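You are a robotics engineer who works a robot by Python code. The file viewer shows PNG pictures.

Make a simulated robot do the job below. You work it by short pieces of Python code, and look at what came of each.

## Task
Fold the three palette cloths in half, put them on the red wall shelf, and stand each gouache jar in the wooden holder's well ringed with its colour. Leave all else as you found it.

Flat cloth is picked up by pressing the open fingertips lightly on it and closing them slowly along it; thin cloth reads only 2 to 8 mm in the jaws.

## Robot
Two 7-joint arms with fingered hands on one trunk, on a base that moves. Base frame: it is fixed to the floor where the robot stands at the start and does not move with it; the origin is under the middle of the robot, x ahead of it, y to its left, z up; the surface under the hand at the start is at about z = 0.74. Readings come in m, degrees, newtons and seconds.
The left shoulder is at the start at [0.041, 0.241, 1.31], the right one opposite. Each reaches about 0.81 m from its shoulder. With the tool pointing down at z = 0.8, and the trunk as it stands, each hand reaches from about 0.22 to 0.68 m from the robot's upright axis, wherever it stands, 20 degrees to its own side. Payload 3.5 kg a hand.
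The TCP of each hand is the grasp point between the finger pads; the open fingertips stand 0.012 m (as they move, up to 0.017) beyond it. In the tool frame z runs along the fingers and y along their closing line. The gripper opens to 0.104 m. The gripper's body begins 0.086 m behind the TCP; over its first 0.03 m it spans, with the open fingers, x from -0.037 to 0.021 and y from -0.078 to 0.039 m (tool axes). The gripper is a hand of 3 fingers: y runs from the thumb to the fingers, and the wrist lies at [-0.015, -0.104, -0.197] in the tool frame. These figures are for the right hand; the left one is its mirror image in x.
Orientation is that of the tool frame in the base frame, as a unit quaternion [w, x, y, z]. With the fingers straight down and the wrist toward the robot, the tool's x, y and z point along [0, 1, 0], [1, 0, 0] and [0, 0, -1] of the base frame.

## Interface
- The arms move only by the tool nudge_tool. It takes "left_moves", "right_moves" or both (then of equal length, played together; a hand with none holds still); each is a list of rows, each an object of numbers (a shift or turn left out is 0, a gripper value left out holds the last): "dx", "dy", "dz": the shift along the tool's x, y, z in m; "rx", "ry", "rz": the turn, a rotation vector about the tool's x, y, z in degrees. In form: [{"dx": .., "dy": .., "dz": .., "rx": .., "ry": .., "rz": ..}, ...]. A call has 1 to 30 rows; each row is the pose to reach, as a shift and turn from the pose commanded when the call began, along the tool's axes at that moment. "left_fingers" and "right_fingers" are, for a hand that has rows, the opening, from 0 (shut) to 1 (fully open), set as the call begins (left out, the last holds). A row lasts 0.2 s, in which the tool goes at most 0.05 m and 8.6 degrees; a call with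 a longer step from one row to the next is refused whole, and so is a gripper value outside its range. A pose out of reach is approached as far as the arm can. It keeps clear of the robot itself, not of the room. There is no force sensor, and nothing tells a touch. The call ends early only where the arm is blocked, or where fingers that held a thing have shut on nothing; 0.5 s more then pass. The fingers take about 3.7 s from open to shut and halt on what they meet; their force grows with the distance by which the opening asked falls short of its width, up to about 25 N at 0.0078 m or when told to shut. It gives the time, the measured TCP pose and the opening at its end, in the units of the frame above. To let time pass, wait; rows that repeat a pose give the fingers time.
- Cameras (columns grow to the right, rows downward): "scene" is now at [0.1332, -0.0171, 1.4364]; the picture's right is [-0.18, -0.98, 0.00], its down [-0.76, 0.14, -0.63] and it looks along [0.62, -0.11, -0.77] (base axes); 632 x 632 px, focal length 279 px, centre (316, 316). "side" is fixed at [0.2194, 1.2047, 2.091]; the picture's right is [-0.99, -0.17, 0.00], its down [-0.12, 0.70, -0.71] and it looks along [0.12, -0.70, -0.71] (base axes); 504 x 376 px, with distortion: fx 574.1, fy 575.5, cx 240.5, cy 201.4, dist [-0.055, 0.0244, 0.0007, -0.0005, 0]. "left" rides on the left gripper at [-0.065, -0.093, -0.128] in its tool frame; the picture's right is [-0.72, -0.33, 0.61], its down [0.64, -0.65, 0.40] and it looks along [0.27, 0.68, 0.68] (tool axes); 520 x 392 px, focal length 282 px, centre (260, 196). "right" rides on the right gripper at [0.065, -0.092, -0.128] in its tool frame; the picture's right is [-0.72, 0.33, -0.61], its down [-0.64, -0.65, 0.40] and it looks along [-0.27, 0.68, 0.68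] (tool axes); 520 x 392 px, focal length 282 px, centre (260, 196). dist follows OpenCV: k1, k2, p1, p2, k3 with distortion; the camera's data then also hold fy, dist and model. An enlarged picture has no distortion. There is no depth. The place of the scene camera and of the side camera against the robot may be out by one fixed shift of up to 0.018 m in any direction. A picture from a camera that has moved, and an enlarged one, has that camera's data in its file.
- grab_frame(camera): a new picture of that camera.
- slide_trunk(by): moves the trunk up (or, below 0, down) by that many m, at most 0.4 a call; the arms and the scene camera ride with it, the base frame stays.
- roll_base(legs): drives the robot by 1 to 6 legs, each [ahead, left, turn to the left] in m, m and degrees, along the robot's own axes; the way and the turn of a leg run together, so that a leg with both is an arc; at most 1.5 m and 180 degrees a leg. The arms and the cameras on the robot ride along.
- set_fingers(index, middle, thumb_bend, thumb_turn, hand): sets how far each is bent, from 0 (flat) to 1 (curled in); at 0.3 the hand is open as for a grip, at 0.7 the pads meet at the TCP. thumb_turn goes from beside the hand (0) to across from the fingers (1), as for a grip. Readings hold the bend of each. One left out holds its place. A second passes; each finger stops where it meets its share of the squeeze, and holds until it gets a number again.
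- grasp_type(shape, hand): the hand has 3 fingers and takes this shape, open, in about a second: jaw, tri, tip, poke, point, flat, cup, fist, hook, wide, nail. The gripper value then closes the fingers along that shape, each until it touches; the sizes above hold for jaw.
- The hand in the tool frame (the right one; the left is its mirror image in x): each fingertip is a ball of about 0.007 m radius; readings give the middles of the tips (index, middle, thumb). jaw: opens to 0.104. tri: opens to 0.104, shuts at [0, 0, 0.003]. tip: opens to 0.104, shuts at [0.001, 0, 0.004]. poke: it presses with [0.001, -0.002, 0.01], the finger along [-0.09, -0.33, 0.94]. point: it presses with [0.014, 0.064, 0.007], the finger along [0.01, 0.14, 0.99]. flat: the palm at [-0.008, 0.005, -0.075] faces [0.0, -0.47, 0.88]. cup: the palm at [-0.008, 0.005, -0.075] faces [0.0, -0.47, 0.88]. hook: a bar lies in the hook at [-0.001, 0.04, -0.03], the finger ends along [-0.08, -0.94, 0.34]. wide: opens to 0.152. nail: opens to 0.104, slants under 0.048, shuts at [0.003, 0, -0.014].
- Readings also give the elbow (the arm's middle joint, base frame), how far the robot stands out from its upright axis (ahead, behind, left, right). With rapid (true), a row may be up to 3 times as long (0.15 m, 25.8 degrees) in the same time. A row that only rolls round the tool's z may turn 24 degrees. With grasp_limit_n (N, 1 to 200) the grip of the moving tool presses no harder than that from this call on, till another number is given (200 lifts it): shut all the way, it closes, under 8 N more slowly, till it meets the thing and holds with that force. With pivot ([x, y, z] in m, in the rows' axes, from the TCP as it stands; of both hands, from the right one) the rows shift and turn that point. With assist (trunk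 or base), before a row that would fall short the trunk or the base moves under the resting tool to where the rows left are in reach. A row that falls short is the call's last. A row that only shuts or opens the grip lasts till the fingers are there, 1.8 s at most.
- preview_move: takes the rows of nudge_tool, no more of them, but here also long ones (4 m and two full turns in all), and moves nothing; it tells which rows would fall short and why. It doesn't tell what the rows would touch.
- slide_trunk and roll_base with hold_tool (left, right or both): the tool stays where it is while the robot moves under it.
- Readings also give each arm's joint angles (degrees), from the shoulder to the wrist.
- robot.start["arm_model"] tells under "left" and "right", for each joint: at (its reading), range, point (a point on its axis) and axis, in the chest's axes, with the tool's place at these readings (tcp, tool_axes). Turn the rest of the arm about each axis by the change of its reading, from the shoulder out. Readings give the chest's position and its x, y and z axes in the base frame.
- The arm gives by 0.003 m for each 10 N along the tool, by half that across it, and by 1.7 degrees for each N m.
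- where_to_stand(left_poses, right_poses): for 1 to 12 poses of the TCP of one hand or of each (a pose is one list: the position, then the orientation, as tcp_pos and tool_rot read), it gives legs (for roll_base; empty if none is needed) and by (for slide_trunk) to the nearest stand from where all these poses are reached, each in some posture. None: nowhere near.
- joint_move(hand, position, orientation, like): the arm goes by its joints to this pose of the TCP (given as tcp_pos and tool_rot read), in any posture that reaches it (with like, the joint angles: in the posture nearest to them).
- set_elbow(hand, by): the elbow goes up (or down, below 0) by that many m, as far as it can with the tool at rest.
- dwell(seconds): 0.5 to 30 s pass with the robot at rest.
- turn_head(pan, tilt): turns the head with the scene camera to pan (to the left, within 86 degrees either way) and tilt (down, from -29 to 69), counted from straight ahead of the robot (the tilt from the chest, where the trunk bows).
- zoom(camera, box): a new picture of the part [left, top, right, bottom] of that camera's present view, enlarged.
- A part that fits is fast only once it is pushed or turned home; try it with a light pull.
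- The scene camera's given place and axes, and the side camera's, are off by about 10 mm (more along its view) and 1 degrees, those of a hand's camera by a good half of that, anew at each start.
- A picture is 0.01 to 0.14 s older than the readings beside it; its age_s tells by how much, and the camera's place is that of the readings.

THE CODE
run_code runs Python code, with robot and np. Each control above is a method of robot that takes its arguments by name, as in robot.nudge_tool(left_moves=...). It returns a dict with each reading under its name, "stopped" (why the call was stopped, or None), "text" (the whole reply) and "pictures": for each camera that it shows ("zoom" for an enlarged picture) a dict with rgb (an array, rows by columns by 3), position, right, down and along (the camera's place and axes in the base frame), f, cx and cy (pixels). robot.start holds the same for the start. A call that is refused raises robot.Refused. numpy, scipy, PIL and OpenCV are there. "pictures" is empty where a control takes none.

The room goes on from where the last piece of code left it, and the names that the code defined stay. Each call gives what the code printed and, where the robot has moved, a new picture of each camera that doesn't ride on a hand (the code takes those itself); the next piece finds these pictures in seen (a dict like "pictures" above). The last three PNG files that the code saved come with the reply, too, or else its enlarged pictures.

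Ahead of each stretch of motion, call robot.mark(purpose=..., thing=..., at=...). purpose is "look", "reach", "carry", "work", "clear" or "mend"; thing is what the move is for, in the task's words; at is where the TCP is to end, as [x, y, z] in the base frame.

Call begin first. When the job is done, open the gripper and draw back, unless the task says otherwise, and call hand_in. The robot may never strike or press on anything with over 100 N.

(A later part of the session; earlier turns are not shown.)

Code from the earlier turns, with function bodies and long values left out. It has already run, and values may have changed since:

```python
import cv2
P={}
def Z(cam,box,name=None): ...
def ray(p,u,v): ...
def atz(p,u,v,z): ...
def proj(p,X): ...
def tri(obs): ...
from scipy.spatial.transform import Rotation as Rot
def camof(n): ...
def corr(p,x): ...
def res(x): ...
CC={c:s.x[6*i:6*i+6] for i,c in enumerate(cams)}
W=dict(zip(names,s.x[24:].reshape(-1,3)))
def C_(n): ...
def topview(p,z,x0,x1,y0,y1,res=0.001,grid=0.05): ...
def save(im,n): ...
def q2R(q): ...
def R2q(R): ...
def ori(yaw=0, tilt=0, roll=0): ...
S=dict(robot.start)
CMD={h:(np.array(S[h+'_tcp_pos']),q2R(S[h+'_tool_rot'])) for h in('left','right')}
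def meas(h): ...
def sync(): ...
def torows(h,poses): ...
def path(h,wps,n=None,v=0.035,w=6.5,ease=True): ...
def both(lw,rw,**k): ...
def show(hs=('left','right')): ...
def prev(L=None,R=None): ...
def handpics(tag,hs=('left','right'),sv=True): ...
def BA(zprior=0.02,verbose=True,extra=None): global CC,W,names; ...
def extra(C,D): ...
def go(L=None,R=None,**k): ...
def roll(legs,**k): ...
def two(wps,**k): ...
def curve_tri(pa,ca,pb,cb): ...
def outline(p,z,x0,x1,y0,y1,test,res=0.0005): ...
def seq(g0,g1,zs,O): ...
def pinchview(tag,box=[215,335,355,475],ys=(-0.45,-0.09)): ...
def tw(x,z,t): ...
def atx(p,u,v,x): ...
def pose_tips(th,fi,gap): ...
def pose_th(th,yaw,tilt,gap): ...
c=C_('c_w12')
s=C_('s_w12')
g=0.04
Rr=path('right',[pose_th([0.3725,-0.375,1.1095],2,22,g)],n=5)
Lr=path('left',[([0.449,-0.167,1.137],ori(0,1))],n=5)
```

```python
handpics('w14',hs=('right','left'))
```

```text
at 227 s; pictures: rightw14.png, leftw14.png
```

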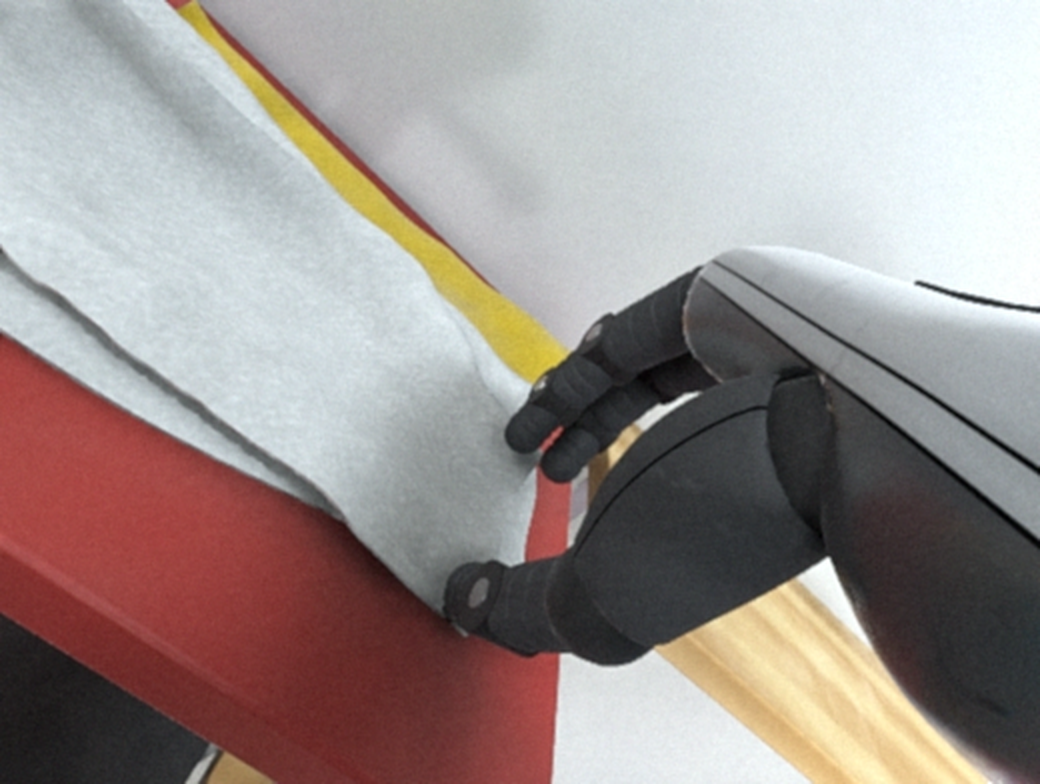

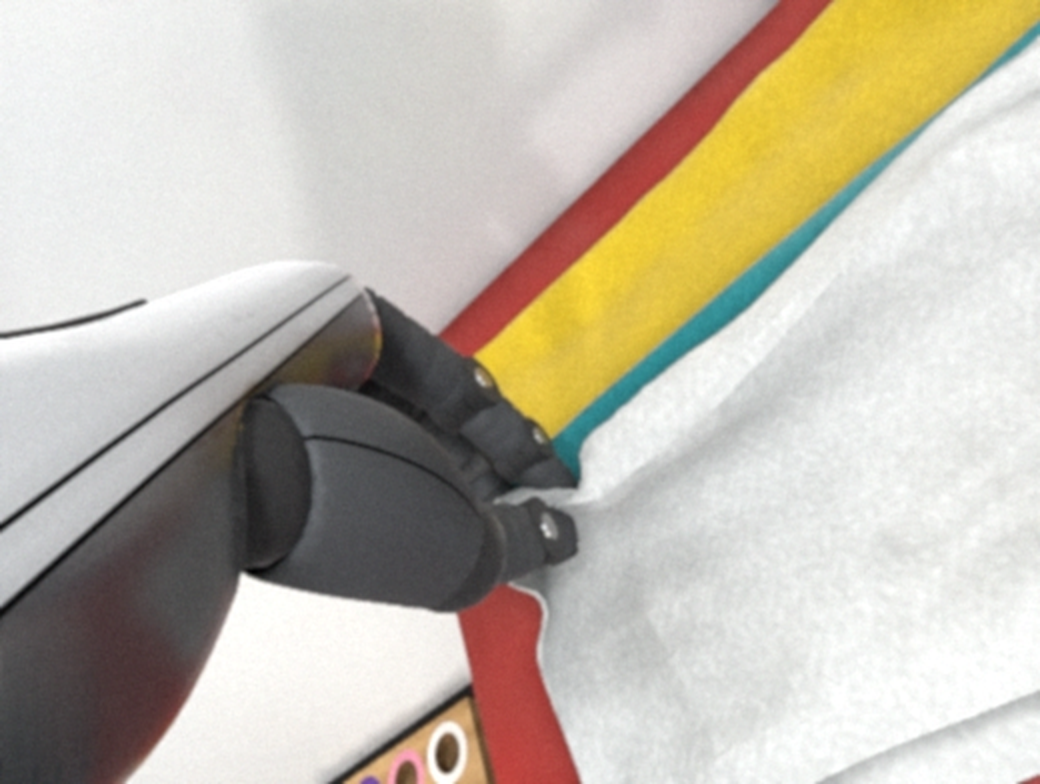

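```python
robot.mark(purpose='clear',thing='white palette cloth',at=[0.43,-0.26,1.2])
pr,Rr0=CMD['right']
lw=[([0.462,-0.167,1.140],ori(0,2)),([0.480,-0.167,1.152],ori(0,5)),([0.490,-0.166,1.182],ori(0,8)),([0.47,-0.15,1.20],ori(0,10))]
Lr=path('left',lw,n=12)
Rr=[(pr,Rr0)]*6+path('right',[(pr+[0,0,0.03],ori(2,20)),(pr+[-0.03,0,0.07],ori(0,15))],n=6)
go(Lr,Rr,lf=0.35,grasp_limit_n=10)
Z('scene',[130,140,330,340],'c_w15')
Z('side',[198,35,298,125],'s_w15')
save(topview(C_('c_w15'),1.108,0.30,0.63,-0.45,-0.07,0.0005),'top_s')
handpics('w15',hs=('right','left'))
```

```text
t 229.7 stopped None base [-0.1749, -0.3047, -0.8] chest [-0.1546, -0.3073, 1.3127]
left [ 0.4699 -0.1504  1.2003] err [-0.0001 -0.0004  0.0003] [0.  0.1 0. ] gap 0.0352 bend [0.56, 0.56, 0.57, 1.0] 
   tips [[-0.0058, 0.0254, 0.0044], [0.0113, 0.0243, 0.0041], [0.0, -0.0263, 0.0035]] elbow [0.146, 0.048, 1.277] q [83.3, 27.8, -61.2, 82.6, 42.2, -80.3, 46.5]
right [ 0.3672 -0.3747  1.1929] err [-0.     -0.0006 -0.0001] [-0.01 -0.29  0.08] gap 0.0408 bend [0.55, 0.55, 0.54, 1.0] 
   tips [[0.0052, 0.0273, 0.0039], [-0.0109, 0.0276, 0.0043], [0.0002, -0.0277, 0.0029]] elbow [0.145, -0.656, 1.303] q [90.3, 25.4, -78.1, 107.8, 39.2, -90.0, 76.1]
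at 230 s; pictures: scene, side, top_s.png, rightw15.png, leftw15.png
```

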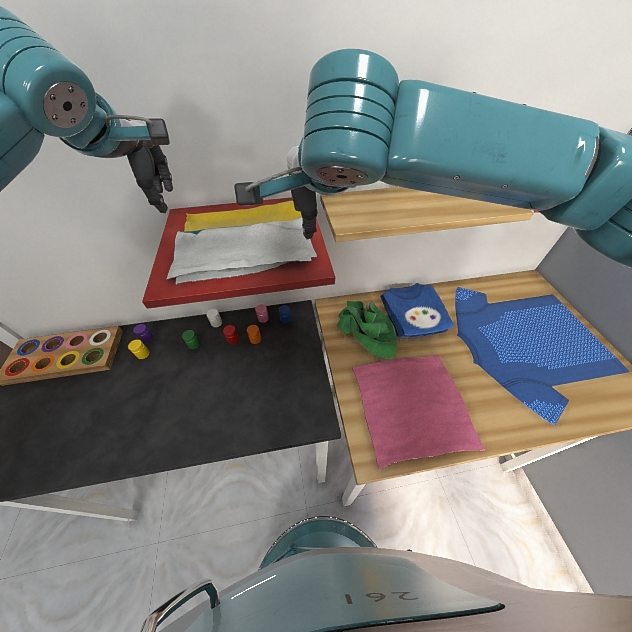

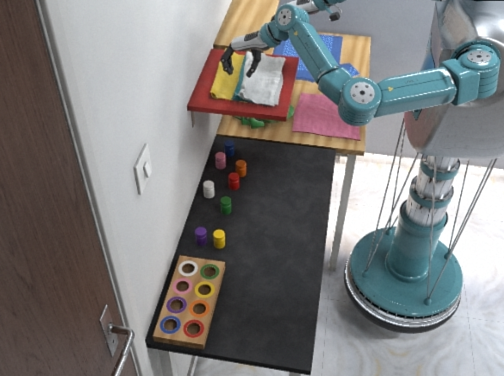

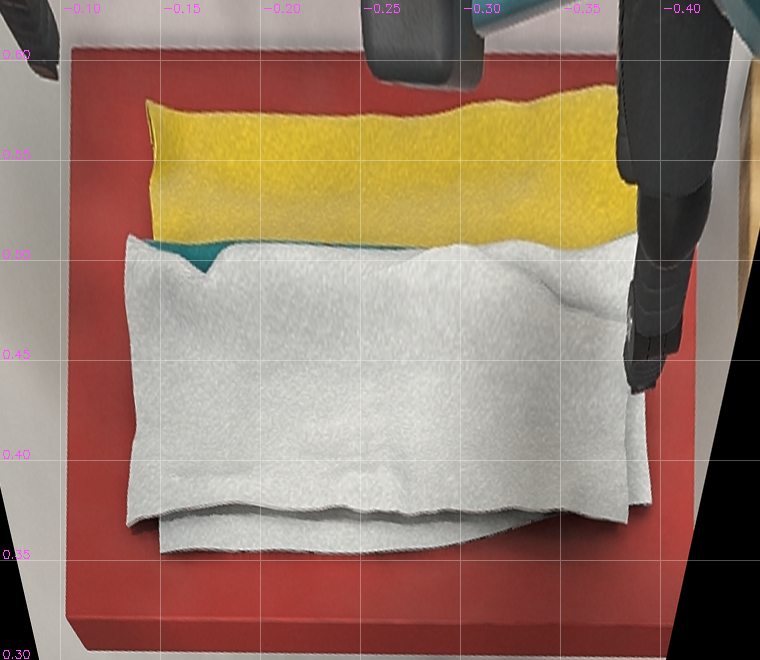

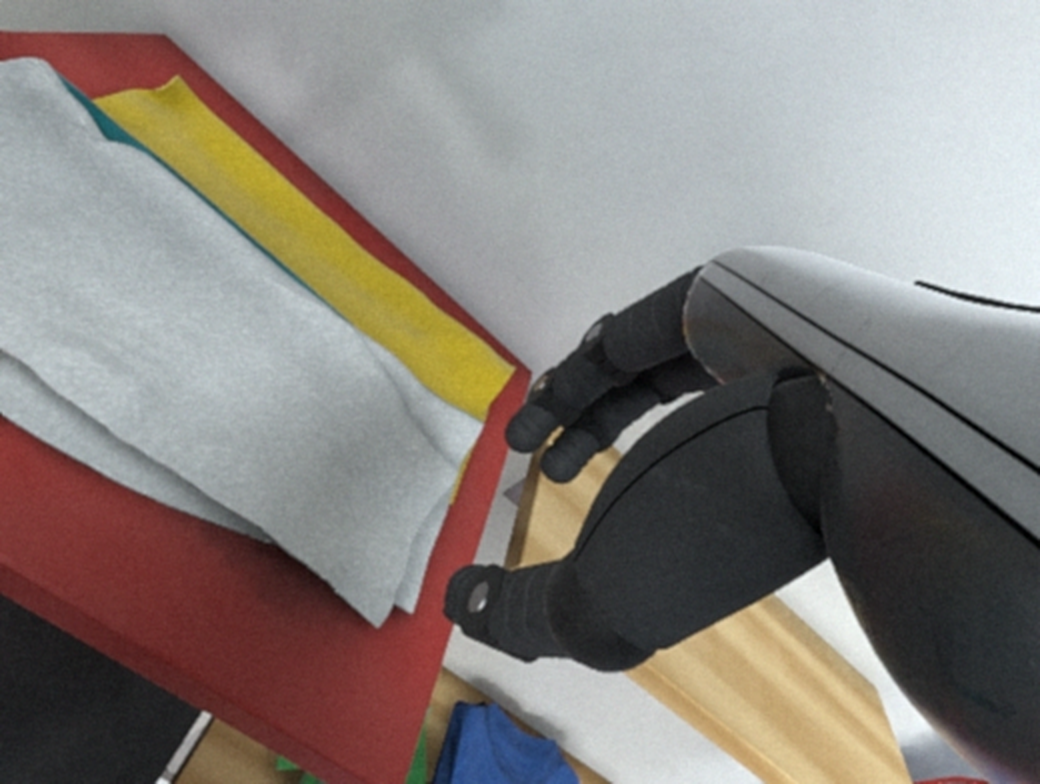

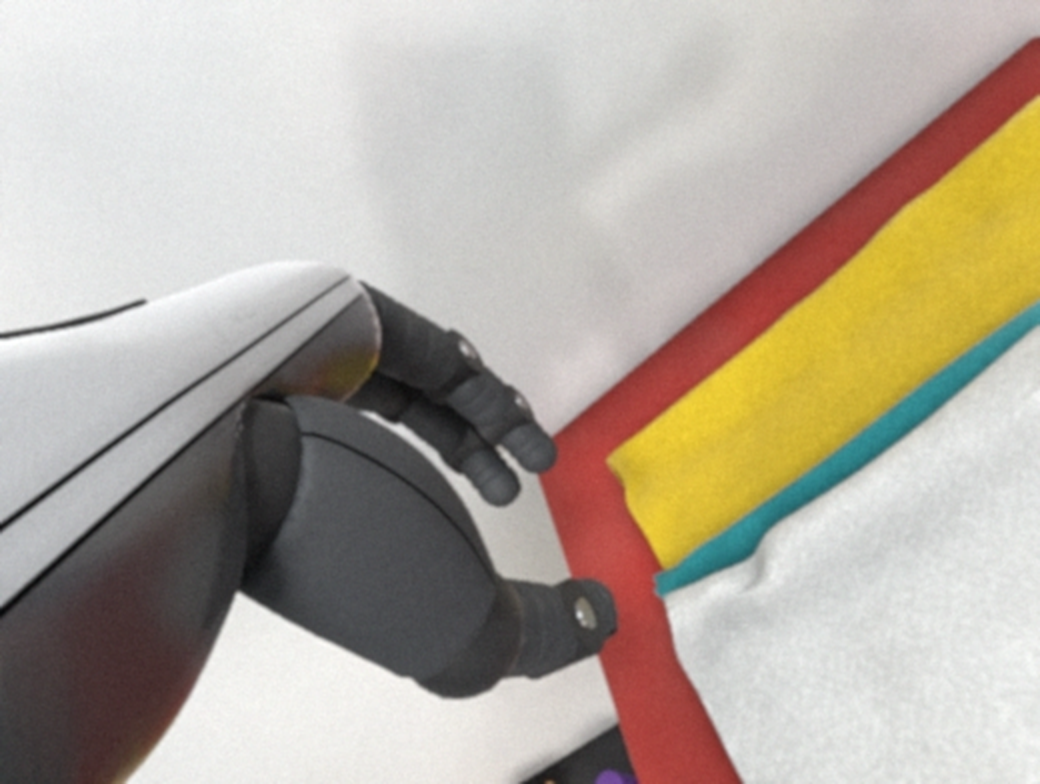

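```python
am=robot.start['arm_model']['left']
print(am if not isinstance(am,dict) else {k:v for k,v in am.items()})
for k in ['trunk travel left (down, up)','stands out','chest position','chest axes','head pan, tilt',"left joints allow a turn about the tool's z of",'left_joint angles','left_elbow']: print(k,S[k])
Z('side',[180,40,300,200],'s_br')
Z('side',[300,0,504,340],'s_rob')
Z('scene',[100,280,340,380],'c_jars5')
```

```text
{'at': [0.73, 9.32, -25.37, 123.56, -9.31, -83.95, 26.33], 'range': [[-66.0, 170.0], [-23.0, 147.0], [-147.0, 147.0], [2.0, 144.0], [-164.0, 164.0], [-115.0, 115.0], [-172.0, 172.0]], 'point': [[0.02, 0.1735, 0.0], [0.02, 0.2405, 0.0], [0.0211, 0.2552, -0.0893], [0.0498, 0.2772, -0.2993], [0.131, 0.235, -0.2795], [0.2723, 0.1514, -0.1854], [0.308, 0.1514, -0.2272]], 'axis': [[0.0, -1.0, 0.0], [0.9999, 0.0, 0.0128], [-0.0126, -0.1619, 0.9867], [-0.4265, -0.8917, -0.1517], [-0.7467, 0.4418, -0.4973], [-0.3383, -0.8959, -0.288], [-0.6482, 0.0001, 0.7615]], 'slides': [False, False, False, False, False, False, False], 'tcp': [0.3883, 0.1363, -0.3761], 'tool_axes': [[0.0006, 1.0, 0.0005], [0.9982, -0.0006, 0.0594], [0.0594, 0.0004, -0.9982]]}
trunk travel left (down, up) [-0.406, 0.348]
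stands out [0.7, 0.24, 0.44, 0.41]
chest position [-0.1546, -0.3073, 1.3127]
chest axes [[0.9982, -0.0128, -0.0581], [0.0128, 0.9999, 0.0], [0.0581, -0.0008, 0.9983]]
head pan, tilt [-10.1, 50.6]
left joints allow a turn about the tool's z of [80.0, -80.0]
left_joint angles [83.3, 27.8, -61.2, 82.6, 42.2, -80.3, 46.5]
left_elbow [0.146, 0.048, 1.277]
at 230 s; pictures: 428_zoom.png, 429_zoom.png, 430_zoom.png
```

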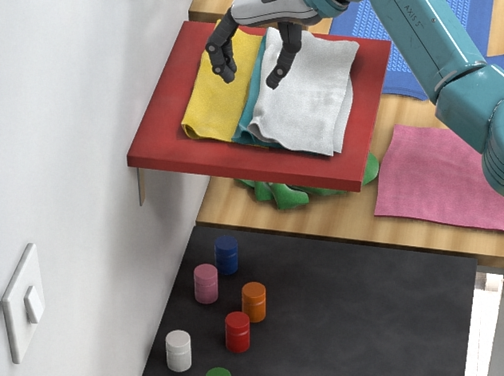

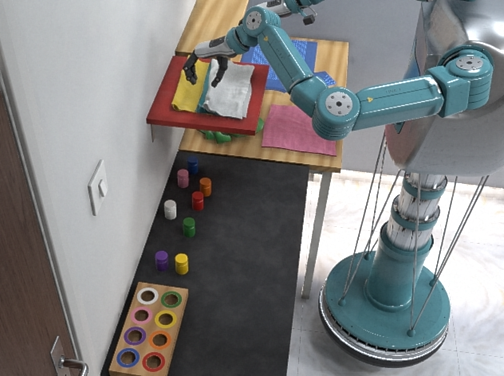

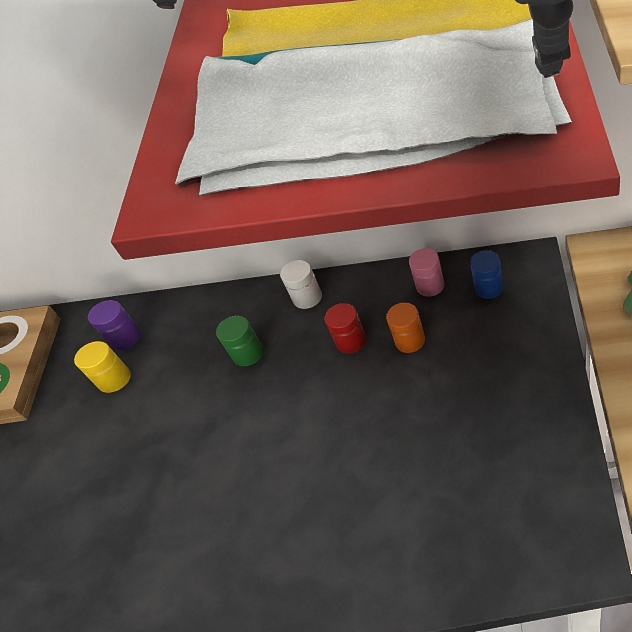

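```python
from scipy.optimize import least_squares
AM=robot.start['arm_model']['left']
def fk(q,am=AM):
    Rm=np.eye(3); t=np.zeros(3); pts=[]; axs=[]
    for i in range(7):
        p=np.array(am['point'][i]); a=np.array(am['axis'][i]); a=a/np.linalg.norm(a)
        pts.append(Rm@p+t); axs.append(Rm@a)
        Ri=Rot.from_rotvec(a*np.radians(q[i]-am['at'][i])).as_matrix()
        t=Rm@(p-Ri@p)+t; Rm=Rm@Ri
    return Rm@np.array(am['tcp'])+t, Rm@np.array(am['tool_axes']).T, np.array(pts), np.array(axs)
def chest(bx,by,hd,dz):
    Rz=Rot.from_euler('z',hd,degrees=True).as_matrix(); Ry=Rot.from_euler('y',3.33,degrees=True).as_matrix()
    return np.array([bx,by,1.312+dz])+Rz@np.array([0.0203,-0.0023,0]), Rz@Ry
cp,cR=np.array(S['chest position']),np.array(S['chest axes']).T
p,Rm,pts,axs=fk(S['left_joint angles']); print(cp+cR@p, S['left_tcp_pos']); print(np.round(cp+pts@cR.T,3))
rng=np.array(AM['range'])
def ik(pos,R_,ch,q0,ez=None):
    cp,cR=ch; pt=cR.T@(np.array(pos)-cp); Rt=cR.T@R_.as_matrix()
    def f(q):
        p,Rm,pts,_=fk(q)
        r=list((p-pt)*100)+list(Rot.from_matrix(Rm@Rt.T).as_rotvec()*20)
        if ez is not None: r.append(((cp+cR@pts[3])[2]-ez)*3)
        return np.r_[r,(q-q0)*0.0005]
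    s=least_squares(f,np.clip(q0,rng[:,0]+4,rng[:,1]-4),bounds=(rng[:,0]+3,rng[:,1]-3),max_nfev=40)
    p,Rm,pts,axs=fk(s.x)
    return s.x,np.linalg.norm(p-pt),cp+pts@cR.T,axs@cR.T
def hori(yaw,lean=10,ldir=0):
    ax=Rot.from_euler('z',ldir,degrees=True).apply([0,-1,0])
    return Rot.from_rotvec(ax*np.radians(lean))*ori(yaw,0)
print(hori(-55).apply([0,0,1]))
np.set_printoptions(suppress=True,precision=3,linewidth=150)
for b in [(-0.06,-0.07,-25,-0.22),(-0.05,-0.08,-15,-0.22)]:
    ch=chest(*b); print(b)
    for n in ['j_yellow','j_white','j_red','j_pink','j_blue','h_white','h_purple','h_blue','h_red']:
        q,e,pts,axs=ik([W[n][0],W[n][1],0.785],hori(-55),ch,np.array([60,20,-50,80,30,-70,40.]),ez=0.97)
        print(n,np.round(q),round(e,4),'elb',pts[3],'w6',pts[5],'ax6',axs[5],'w7',pts[6])
```

```text
[ 0.4697 -0.1509  1.2003] [0.4699, -0.1504, 1.2003]
[[-0.132 -0.134  1.312]
 [-0.132 -0.067  1.312]
 [-0.052 -0.026  1.298]
 [ 0.147  0.048  1.277]
 [ 0.222 -0.     1.305]
 [ 0.333 -0.136  1.377]
 [ 0.373 -0.136  1.339]]
[ 0.1736  0.     -0.9848]
(-0.06, -0.07, -25, -0.22)
j_yellow [ -7.  67.   3. 115.  65. -49. -10.] 0.0 elb [0.201 0.378 0.97 ] w6 [0.41  0.191 0.971] ax6 [-0.732 -0.681 -0.02 ] w7 [0.436 0.164 0.931]
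j_white [ 58.  45. -61.  91.  51. -52.  11.] 0.0 elb [0.338 0.224 0.97 ] w6 [ 0.486 -0.013  0.971] ax6 [-0.857 -0.442 -0.265] w7 [ 0.512 -0.04   0.931]
j_red [ 61.  42. -70. 103.  39. -58.  31.] 0.0 elb [0.344 0.207 0.97 ] w6 [ 0.413 -0.064  0.971] ax6 [-0.87  -0.157 -0.467] w7 [ 0.439 -0.092  0.931]
j_pink [ 67.  21. -67.  71.  43. -54.  17.] 0.0 elb [0.352 0.092 0.97 ] w6 [ 0.477 -0.159  0.971] ax6 [-0.873 -0.356 -0.334] w7 [ 0.503 -0.186  0.931]
j_blue [ 67.   7. -64.  57.  37. -54.  16.] 0.0 elb [0.333 0.022 0.97 ] w6 [ 0.46  -0.228  0.971] ax6 [-0.871 -0.372 -0.321] w7 [ 0.486 -0.255  0.931]
h_white [ -5.  66.  13.  88.  89. -55. -47.] 0.0 elb [0.204 0.376 0.969] w6 [0.477 0.315 0.971] ax6 [-0.302 -0.869  0.391] w7 [0.503 0.288 0.931]
h_purple [ -2.  64.  25.  64.  96. -70. -73.] 0.0 elb [0.207 0.374 0.969] w6 [0.478 0.443 0.971] ax6 [ 0.093 -0.795  0.6  ] w7 [0.504 0.416 0.931]
h_blue [ 21.  61.  32.  40.  75. -85. -90.] 0.0 elb [0.25  0.346 0.97 ] w6 [0.479 0.508 0.971] ax6 [ 0.34  -0.659  0.671] w7 [0.505 0.48  0.931]
h_red [-22.  61.  47.  64.  99. -76. -81.] 0.0 elb [0.16  0.393 0.968] w6 [0.415 0.508 0.971] ax6 [ 0.213 -0.737  0.641] w7 [0.441 0.481 0.931]
(-0.05, -0.08, -15, -0.22)
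j_yellow [ 28.  64. -33. 109.  66. -49. -11.] 0.0 elb [0.199 0.375 0.97 ] w6 [0.41  0.191 0.971] ax6 [-0.724 -0.69  -0.009] w7 [0.436 0.164 0.931]
j_white [ 64.  32. -67.  82.  54. -51.   5.] 0.0 elb [0.319 0.211 0.97 ] w6 [ 0.486 -0.013  0.971] ax6 [-0.833 -0.518 -0.197] w7 [ 0.512 -0.04   0.931]
j_red [ 66.  30. -75.  96.  42. -56.  26.] 0.0 elb [0.322 0.2   0.97 ] w6 [ 0.413 -0.064  0.971] ax6 [-0.877 -0.232 -0.421] w7 [ 0.439 -0.092  0.931]
j_pink [ 68.   6. -65.  59.  44. -52.   7.] 0.0 elb [0.32  0.073 0.97 ] w6 [ 0.477 -0.159  0.971] ax6 [-0.845 -0.484 -0.228] w7 [ 0.503 -0.186  0.931]
j_blue [ 65. -12. -50.  41.  30. -52.  -0.] 0.0 elb [ 0.286 -0.009  0.971] w6 [ 0.46  -0.228  0.971] ax6 [-0.807 -0.574 -0.142] w7 [ 0.486 -0.255  0.931]
h_white [ 29.  63. -21.  82.  89. -55. -48.] 0.0 elb [0.203 0.372 0.97 ] w6 [0.477 0.315 0.971] ax6 [-0.288 -0.87   0.4  ] w7 [0.503 0.288 0.931]
h_purple [ 30.  61.  -6.  57.  93. -71. -74.] 0.0 elb [0.209 0.368 0.969] w6 [0.478 0.443 0.971] ax6 [ 0.11  -0.787  0.607] w7 [0.504 0.416 0.931]
h_blue [ 52.  50.  25.  27.  51. -88. -97.] 0.0001 elb [0.264 0.33  0.989] w6 [0.479 0.507 0.971] ax6 [ 0.436 -0.585  0.684] w7 [0.505 0.48  0.931]
h_red [  8.  64.  16.  60.  97. -76. -81.] 0.0 elb [0.159 0.395 0.969] w6 [0.415 0.508 0.971] ax6 [ 0.21  -0.739  0.64 ] w7 [0.441 0.481 0.931]
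at 230 s; pictures: none, as the robot has not moved
```

```python
robot.mark(purpose='reach',thing='yellow gouache jar',at=[0.491,0.097,0.785])
BT=(-0.06,-0.07,-25)
b0=S['robot x, y, heading']
def xf(pos,R_,bfrom,bto):
    Ra=Rot.from_euler('z',bfrom[2],degrees=True); Rb=Rot.from_euler('z',bto[2],degrees=True)
    loc=Ra.inv().apply(np.array(pos)-[bfrom[0],bfrom[1],0])
    return Rb.apply(loc)+[bto[0],bto[1],0], Rb*Ra.inv()*R_
def leg(bfrom,bto):
    th=np.radians(bto[2]-bfrom[2]); d=Rot.from_euler('z',-bfrom[2],degrees=True).apply([bto[0]-bfrom[0],bto[1]-bfrom[1],0])[:2]
    V=np.eye(2) if abs(th)<1e-4 else np.array([[np.sin(th),-(1-np.cos(th))],[1-np.cos(th),np.sin(th)]])/th
    v=np.linalg.solve(V,d); return [float(v[0]),float(v[1]),float(np.degrees(th))]
pl,Rl=xf([0.475,0.10,1.15],hori(-58),BT,b0)
print(pl,leg(b0,BT))
lw=[([0.36,-0.06,1.20],ori(-12,12)),(pl,Rl)]
rw=[([0.28,-0.44,1.20],ori(-5,25)),([0.185,-0.61,1.17],ori(-10,45))]
L,R=both(lw,rw,v=0.045)
print(len(L)); prev(L,R)
```

```text
[0.243 0.07  1.15 ] [0.060048616436893534, 0.2563289839195507, -24.2]
10
right hand would fall short: row 5, 6, 7, 8, 9, 10 (row 5: joint 4 at its end (1 is at the shoulder); short by 0.016 m and 2.0 degrees; the last pose is in reach with the trunk moved by 0.15 m; with assist the robot looks for a place from which the rows are in reach)
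left fingertips at the last pose, as now bent (base frame): [[0.262, 0.05, 1.148], [0.27, 0.065, 1.15], [0.222, 0.084, 1.145]]
right fingertips at the last pose, as now bent (base frame): [[0.207, -0.608, 1.186], [0.204, -0.625, 1.186], [0.167, -0.607, 1.147]]
at 230 s; pictures: scene, side
```

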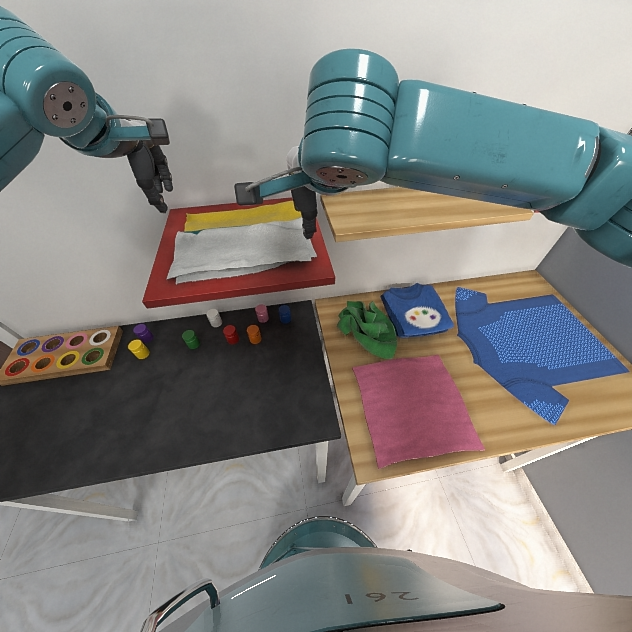

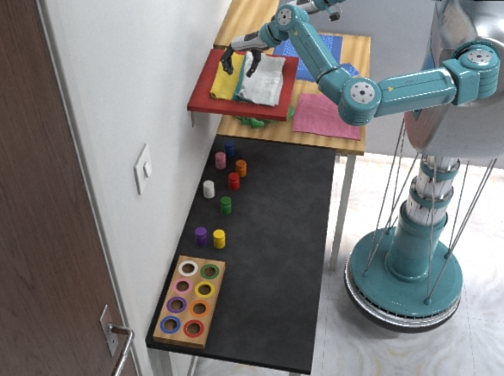

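```python
rw=[([0.31,-0.45,1.19],ori(-3,12)),([0.245,-0.58,1.15],ori(-8,10))]
L,R=both(lw,rw,v=0.045)
a={'left_moves':torows('left',L),'right_moves':torows('right',R)}
t=robot.preview_move(**a)['text']; print(t)
if 'every row' in t:
    go(L,R,lf=0.47)
    roll([leg(S['robot x, y, heading'],BT)])
```

```text
every row is in reach
left fingertips at the last pose, as now bent (base frame): [[0.262, 0.05, 1.148], [0.27, 0.065, 1.15], [0.222, 0.084, 1.145]]
right fingertips at the last pose, as now bent (base frame): [[0.272, -0.578, 1.15], [0.27, -0.595, 1.15], [0.218, -0.577, 1.142]]
t 232.3 stopped None base [-0.1749, -0.3047, -0.8] chest [-0.1545, -0.3073, 1.3121]
left [0.244 0.069 1.149] err [ 0.    -0.    -0.001] [ 0.11 -0.21 -0.03] gap 0.0472 bend [0.51, 0.51, 0.52, 1.0] 
   tips [[-0.0063, 0.031, 0.0047], [0.0112, 0.0319, 0.004], [0.0002, -0.0311, 0.0033]] elbow [-0.124, 0.235, 1.329] q [59.6, 95.6, -53.2, 122.7, 90.0, -48.0, -6.3]
right [ 0.244 -0.581  1.15 ] err [-0.001 -0.001 -0.   ] [-0.13 -0.07  0.18] gap 0.0408 bend [0.55, 0.55, 0.54, 1.0] 
   tips [[0.0052, 0.0273, 0.0039], [-0.0109, 0.0276, 0.0043], [0.0002, -0.0277, 0.0029]] elbow [-0.018, -0.826, 1.293] q [81.5, 70.9, -73.2, 141.6, 46.1, -85.2, 76.5]
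t 234.0 stopped None base [-0.06, -0.0709, -25.0] chest [-0.0386, -0.0791, 1.3121]
left [0.479 0.1   1.149] err [0. 0. 0.] [0. 0. 0.] gap 0.0472 bend [0.51, 0.51, 0.52, 1.0] 
   tips [[-0.0063, 0.031, 0.0047], [0.0112, 0.0319, 0.004], [0.0002, -0.0311, 0.0033]] elbow [0.211, 0.401, 1.329] q [59.7, 95.5, -53.0, 122.6, 90.0, -48.3, -6.2]
right [ 0.213 -0.492  1.149] err [0. 0. 0.] [0. 0. 0.] gap 0.0408 bend [0.55, 0.55, 0.54, 1.0] 
   tips [[0.0052, 0.0273, 0.0039], [-0.0109, 0.0276, 0.0043], [0.0002, -0.0277, 0.0029]] elbow [-0.128, -0.609, 1.293] q [81.4, 70.9, -73.3, 141.6, 46.0, -85.2, 76.6]
at 234 s; pictures: scene, side
```

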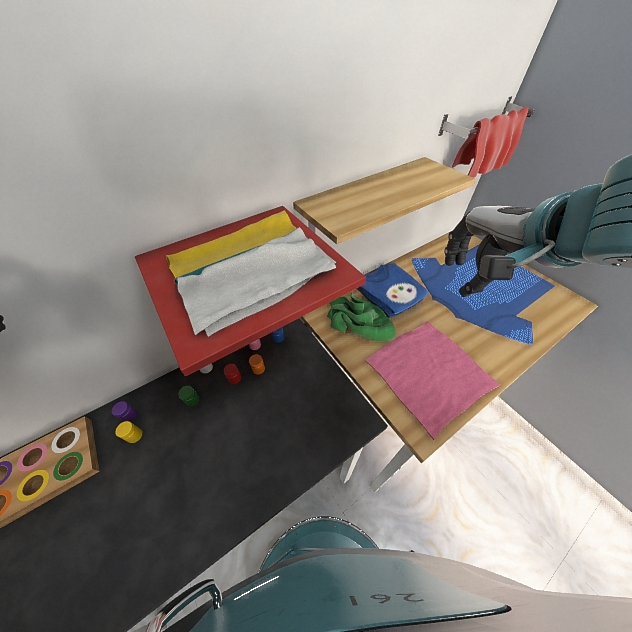

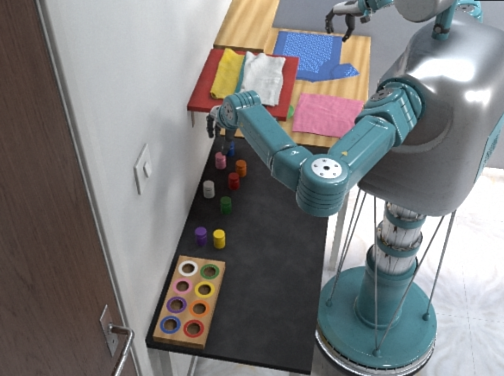

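```python
Z('side',[330,60,504,240],'s_tor'); 
Z('side',[0,0,504,376],'s_all')
s=C_('s_all')
for z in (0.85,0.9,0.95,1.0,1.05): print(z,atz(s,359,186,z),atz(s,440,216,z))
Z('scene',[0,0,632,632],'c_all'); c=C_('c_all')
for z in (1.0,1.1,1.2,1.3): print(z,atz(c,330,549,z),atz(c,215,585,z),atz(c,130,625,z))
```

```text
0.85 [ 0.083 -0.12   0.85 ] [-0.158 -0.031  0.85 ]
0.9 [ 0.089 -0.066  0.9  ] [-0.143  0.019  0.9  ]
0.95 [ 0.095 -0.013  0.95 ] [-0.127  0.069  0.95 ]
1.0 [0.101 0.041 1.   ] [-0.111  0.119  1.   ]
1.05 [0.107 0.095 1.05 ] [-0.096  0.169  1.05 ]
1.0 [ 0.066 -0.156  1.   ] [ 0.114 -0.032  1.   ] [0.136 0.053 1.   ]
1.1 [ 0.068 -0.154  1.1  ] [ 0.105 -0.059  1.1  ] [0.122 0.006 1.1  ]
1.2 [ 0.07  -0.152  1.2  ] [ 0.096 -0.086  1.2  ] [ 0.107 -0.041  1.2  ]
1.3 [ 0.072 -0.15   1.3  ] [ 0.086 -0.113  1.3  ] [ 0.093 -0.087  1.3  ]
at 234 s; pictures: 437_zoom.png, 438_zoom.png, 439_zoom.png
```

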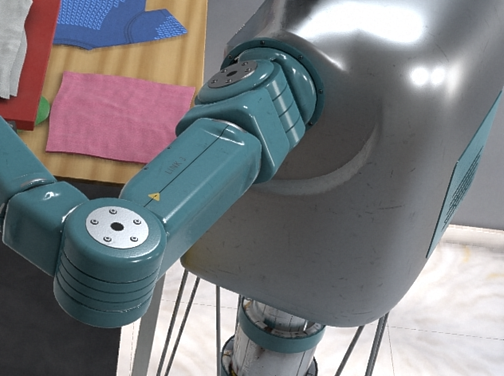

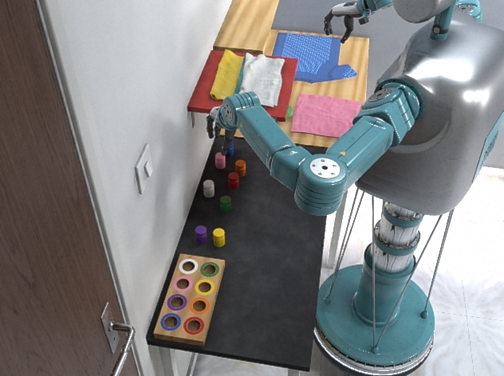

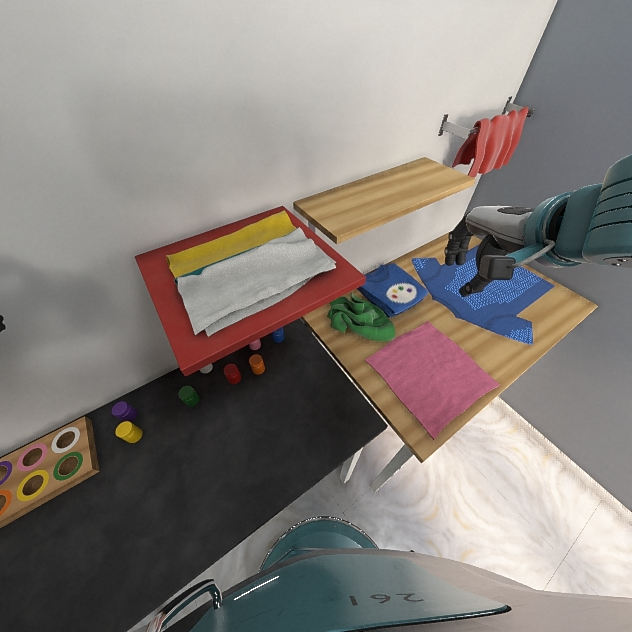

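```python
r=robot.turn_head(pan=42,tilt=36); S.update(r)
r=robot.slide_trunk(by=-0.26); S.update(r); sync(); show()
print(S['chest axes'],S['head pan, tilt'])
handpics('j0',hs=('left',))
```

```text
t 239.5 stopped None base [-0.0601, -0.071, -25.0] chest [0.0327, -0.1148, 1.0524]
left [0.477 0.099 0.891] err [0. 0. 0.] [0. 0. 0.] gap 0.0472 bend [0.51, 0.51, 0.52, 1.0] 
   tips [[-0.0063, 0.031, 0.0047], [0.0112, 0.0319, 0.004], [0.0002, -0.0311, 0.0033]] elbow [0.2, 0.374, 1.154] q [59.3, 119.5, -50.0, 136.1, 104.1, -29.9, -14.3]
right [ 0.239 -0.507  0.816] err [0. 0. 0.] [0. 0. 0.] gap 0.0408 bend [0.55, 0.55, 0.54, 1.0] 
   tips [[0.0052, 0.0273, 0.0039], [-0.0109, 0.0276, 0.0043], [0.0002, -0.0277, 0.0029]] elbow [-0.069, -0.634, 0.973] q [64.2, 68.9, -52.0, 143.8, 44.9, -91.1, 72.2]
[[0.8696, -0.4052, -0.2822], [0.4224, 0.9064, 0.0], [0.2558, -0.1192, 0.9593]] [42.0, 36.0]
at 239 s; pictures: scene, side, leftj0.png
```

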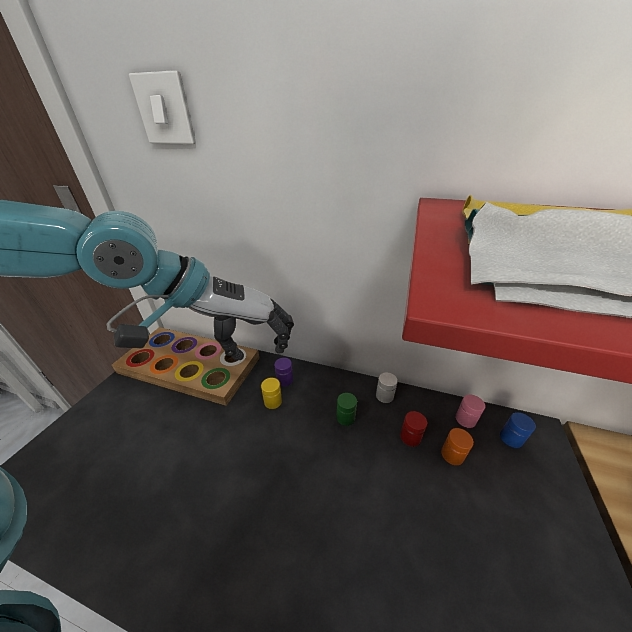

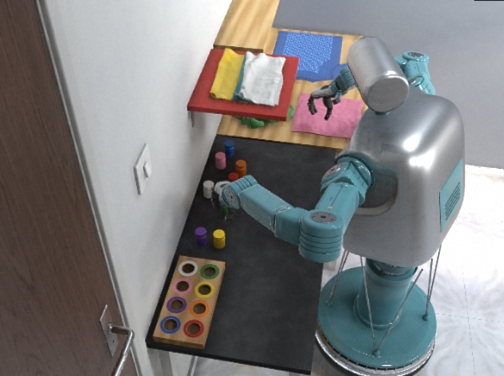

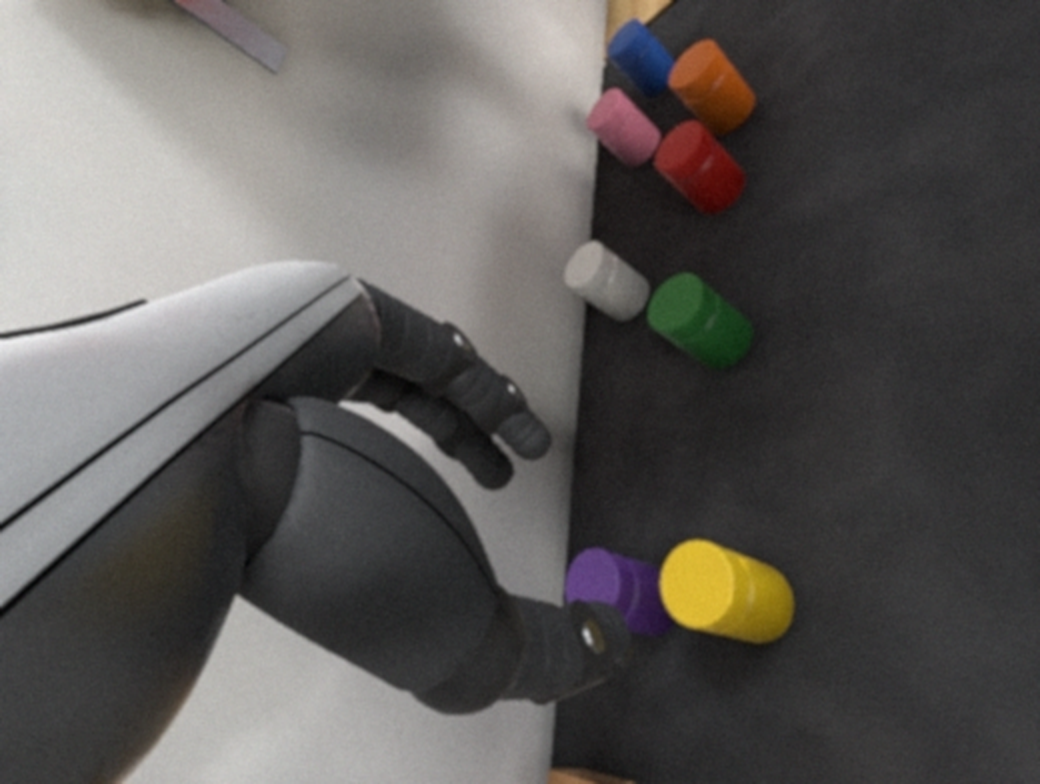

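```python
print({k:np.round(v,4) for k,v in CC.items()}); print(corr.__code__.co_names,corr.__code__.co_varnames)
def Zq(cam,box,name):
    r=robot.zoom(camera=cam,box=[int(b) for b in box]); p=r['pictures']['zoom']; p['tcp']=meas('left'); p['tips']=S['left_fingertips']; P[name]=p; return p
def prj(p,X):
    X=np.atleast_2d(X)-np.array(p['position']); z=X@np.array(p['along'])
    return np.c_[p['cx']+p['f']*(X@np.array(p['right']))/z, p['cy']+p['f']*(X@np.array(p['down']))/z]
TH=np.linspace(0,2*np.pi,180,endpoint=False); CS=np.c_[np.cos(TH),np.sin(TH),0*TH]
def circ(c,r): return np.array(c)+r*CS
def jar3(x,y,z0,h=0.05,r=0.017): return np.r_[circ([x,y,z0],r),circ([x,y,z0+h],r)]
def hull(p,X):
    uv=prj(p,X).astype('f4'); return cv2.convexHull(uv)[:,0,:].astype(float)
def edges(p,X,w,n=90):
    H=hull(p,X); H=np.r_[H,H[:1]]; s=np.r_[0,np.cumsum(np.linalg.norm(np.diff(H,axis=0),axis=1))]
    t=np.linspace(0,s[-1],n,endpoint=False); f=lambda t:np.c_[np.interp(t%s[-1],s,H[:,0]),np.interp(t%s[-1],s,H[:,1])]
    Q=f(t); T=f(t+1.5)-f(t-1.5); T/=np.linalg.norm(T,axis=1)[:,None]; N=np.c_[T[:,1],-T[:,0]]
    if np.mean(np.sum(N*(Q-Q.mean(0)),1))<0: N=-N
    if 'lab' not in p: p['lab']=cv2.GaussianBlur(cv2.cvtColor(np.ascontiguousarray(p['rgb']).astype('u1'),cv2.COLOR_RGB2LAB).astype('f4'),(0,0),1.0)
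    d=np.arange(-w-1,w+1.01,0.25); out=[]
    hh,ww=p['lab'].shape[:2]
    for q,nn,tt in zip(Q,N,T):
        if not(w+3<q[0]<ww-w-3 and w+3<q[1]<hh-w-3): continue
        pr=0
        for o in (-1.5,0,1.5):
            m=(q+o*tt)[None]+d[:,None]*nn-0.5
            pr=pr+cv2.remap(p['lab'],m[:,0].astype('f4')[None],m[:,1].astype('f4')[None],cv2.INTER_LINEAR)[0]/3
        g=np.linalg.norm((pr[8:]-pr[:-8])*[0.7,1,1],axis=1); dd=d[4:-4]
        i=np.argmax(g*np.exp(-0.5*(dd/(1.2*w))**2))
        if g[i]<6 or i==0 or i==len(g)-1: continue
        lo,hi=max(0,i-4),min(len(g),i+5); wg=np.clip(g[lo:hi]-0.7*g[i],0,None); e=(dd[lo:hi]*wg).sum()/wg.sum()
        out.append(np.r_[q+e*nn,nn])
    return np.array(out).reshape(-1,4)
def resid(p,X,E): return np.sum(E[:,:2]*E[:,2:],1)-(prj(p,X)@E[:,2:].T).max(0)
def mmpx(p,X): return np.linalg.norm(np.mean(X,0)-p['position'])/p['f']*1000
def fitshape(ps,fn,x0,ws=(4,2,1.0),prior=None):
    x=np.array(x0,float)
    for wmm in ws:
        Es=[edges(p,fn(x),max(2.0,wmm/mmpx(p,fn(x)))) for p in ps]; sc=[mmpx(p,fn(x)) for p in ps]
        def f(v):
            X=fn(v); r=[resid(p,X,E)*k for p,E,k in zip(ps,Es,sc)]
            if prior is not None: r.append((v-x0)/np.array(prior)*0.3)
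            return np.concatenate(r)
        s=least_squares(f,x,loss='cauchy',f_scale=max(0.25,wmm/5),x_scale=1e-3,diff_step=None); x=s.x
    return x,np.median(np.abs(s.fun)),np.mean(np.abs(s.fun)<0.4),Es
def draw(p,Xs,Es=(),k=1):
    im=np.ascontiguousarray(p['rgb']).astype('u1').copy()
    if k!=1: im=cv2.resize(im,None,fx=k,fy=k,interpolation=cv2.INTER_CUBIC)
    for X in Xs: cv2.polylines(im,[np.round((hull(p,X)*k-0.5)*16).astype('i4')],True,(0,255,255),1,cv2.LINE_AA,4)
    for E in Es:
        for e in E: cv2.circle(im,(int(e[0]*k),int(e[1]*k)),1,(255,0,255),-1)
    return im
Zq('scene',[105,300,265,460],'c_h6'); Zq('scene',[250,325,410,485],'c_j6a'); Zq('scene',[390,350,550,510],'c_j6b')
Zq('left',[270,240,410,346],'leftj0a'); Zq('left',[240,5,500,201],'leftj0b')
cols=['yellow','purple','green','white','red','orange','pink','blue']
ims=[]
for n in ['c_j6a','c_j6b']: ims.append(draw(C_(n),[jar3(*W['j_'+c][:2],0.742) for c in cols]))
save(np.hstack(ims),'o1')
save(np.hstack([draw(C_(n),[jar3(*W['j_'+c][:2],0.742) for c in cols]) for n in ['leftj0a','leftj0b']]),'o2')
save(draw(C_('c_h6'),[circ([*W['h_'+c][:2],0.767],r) for c in cols for r in (0.0185,0.028)],k=2),'o3')
```

```text
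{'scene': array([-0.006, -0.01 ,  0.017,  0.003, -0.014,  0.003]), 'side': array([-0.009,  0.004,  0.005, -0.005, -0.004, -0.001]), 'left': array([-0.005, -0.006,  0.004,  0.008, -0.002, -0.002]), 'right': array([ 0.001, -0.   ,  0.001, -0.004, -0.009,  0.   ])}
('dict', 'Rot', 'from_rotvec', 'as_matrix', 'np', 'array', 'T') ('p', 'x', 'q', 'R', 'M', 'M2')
at 239 s; pictures: o1.png, o2.png, o3.png
```

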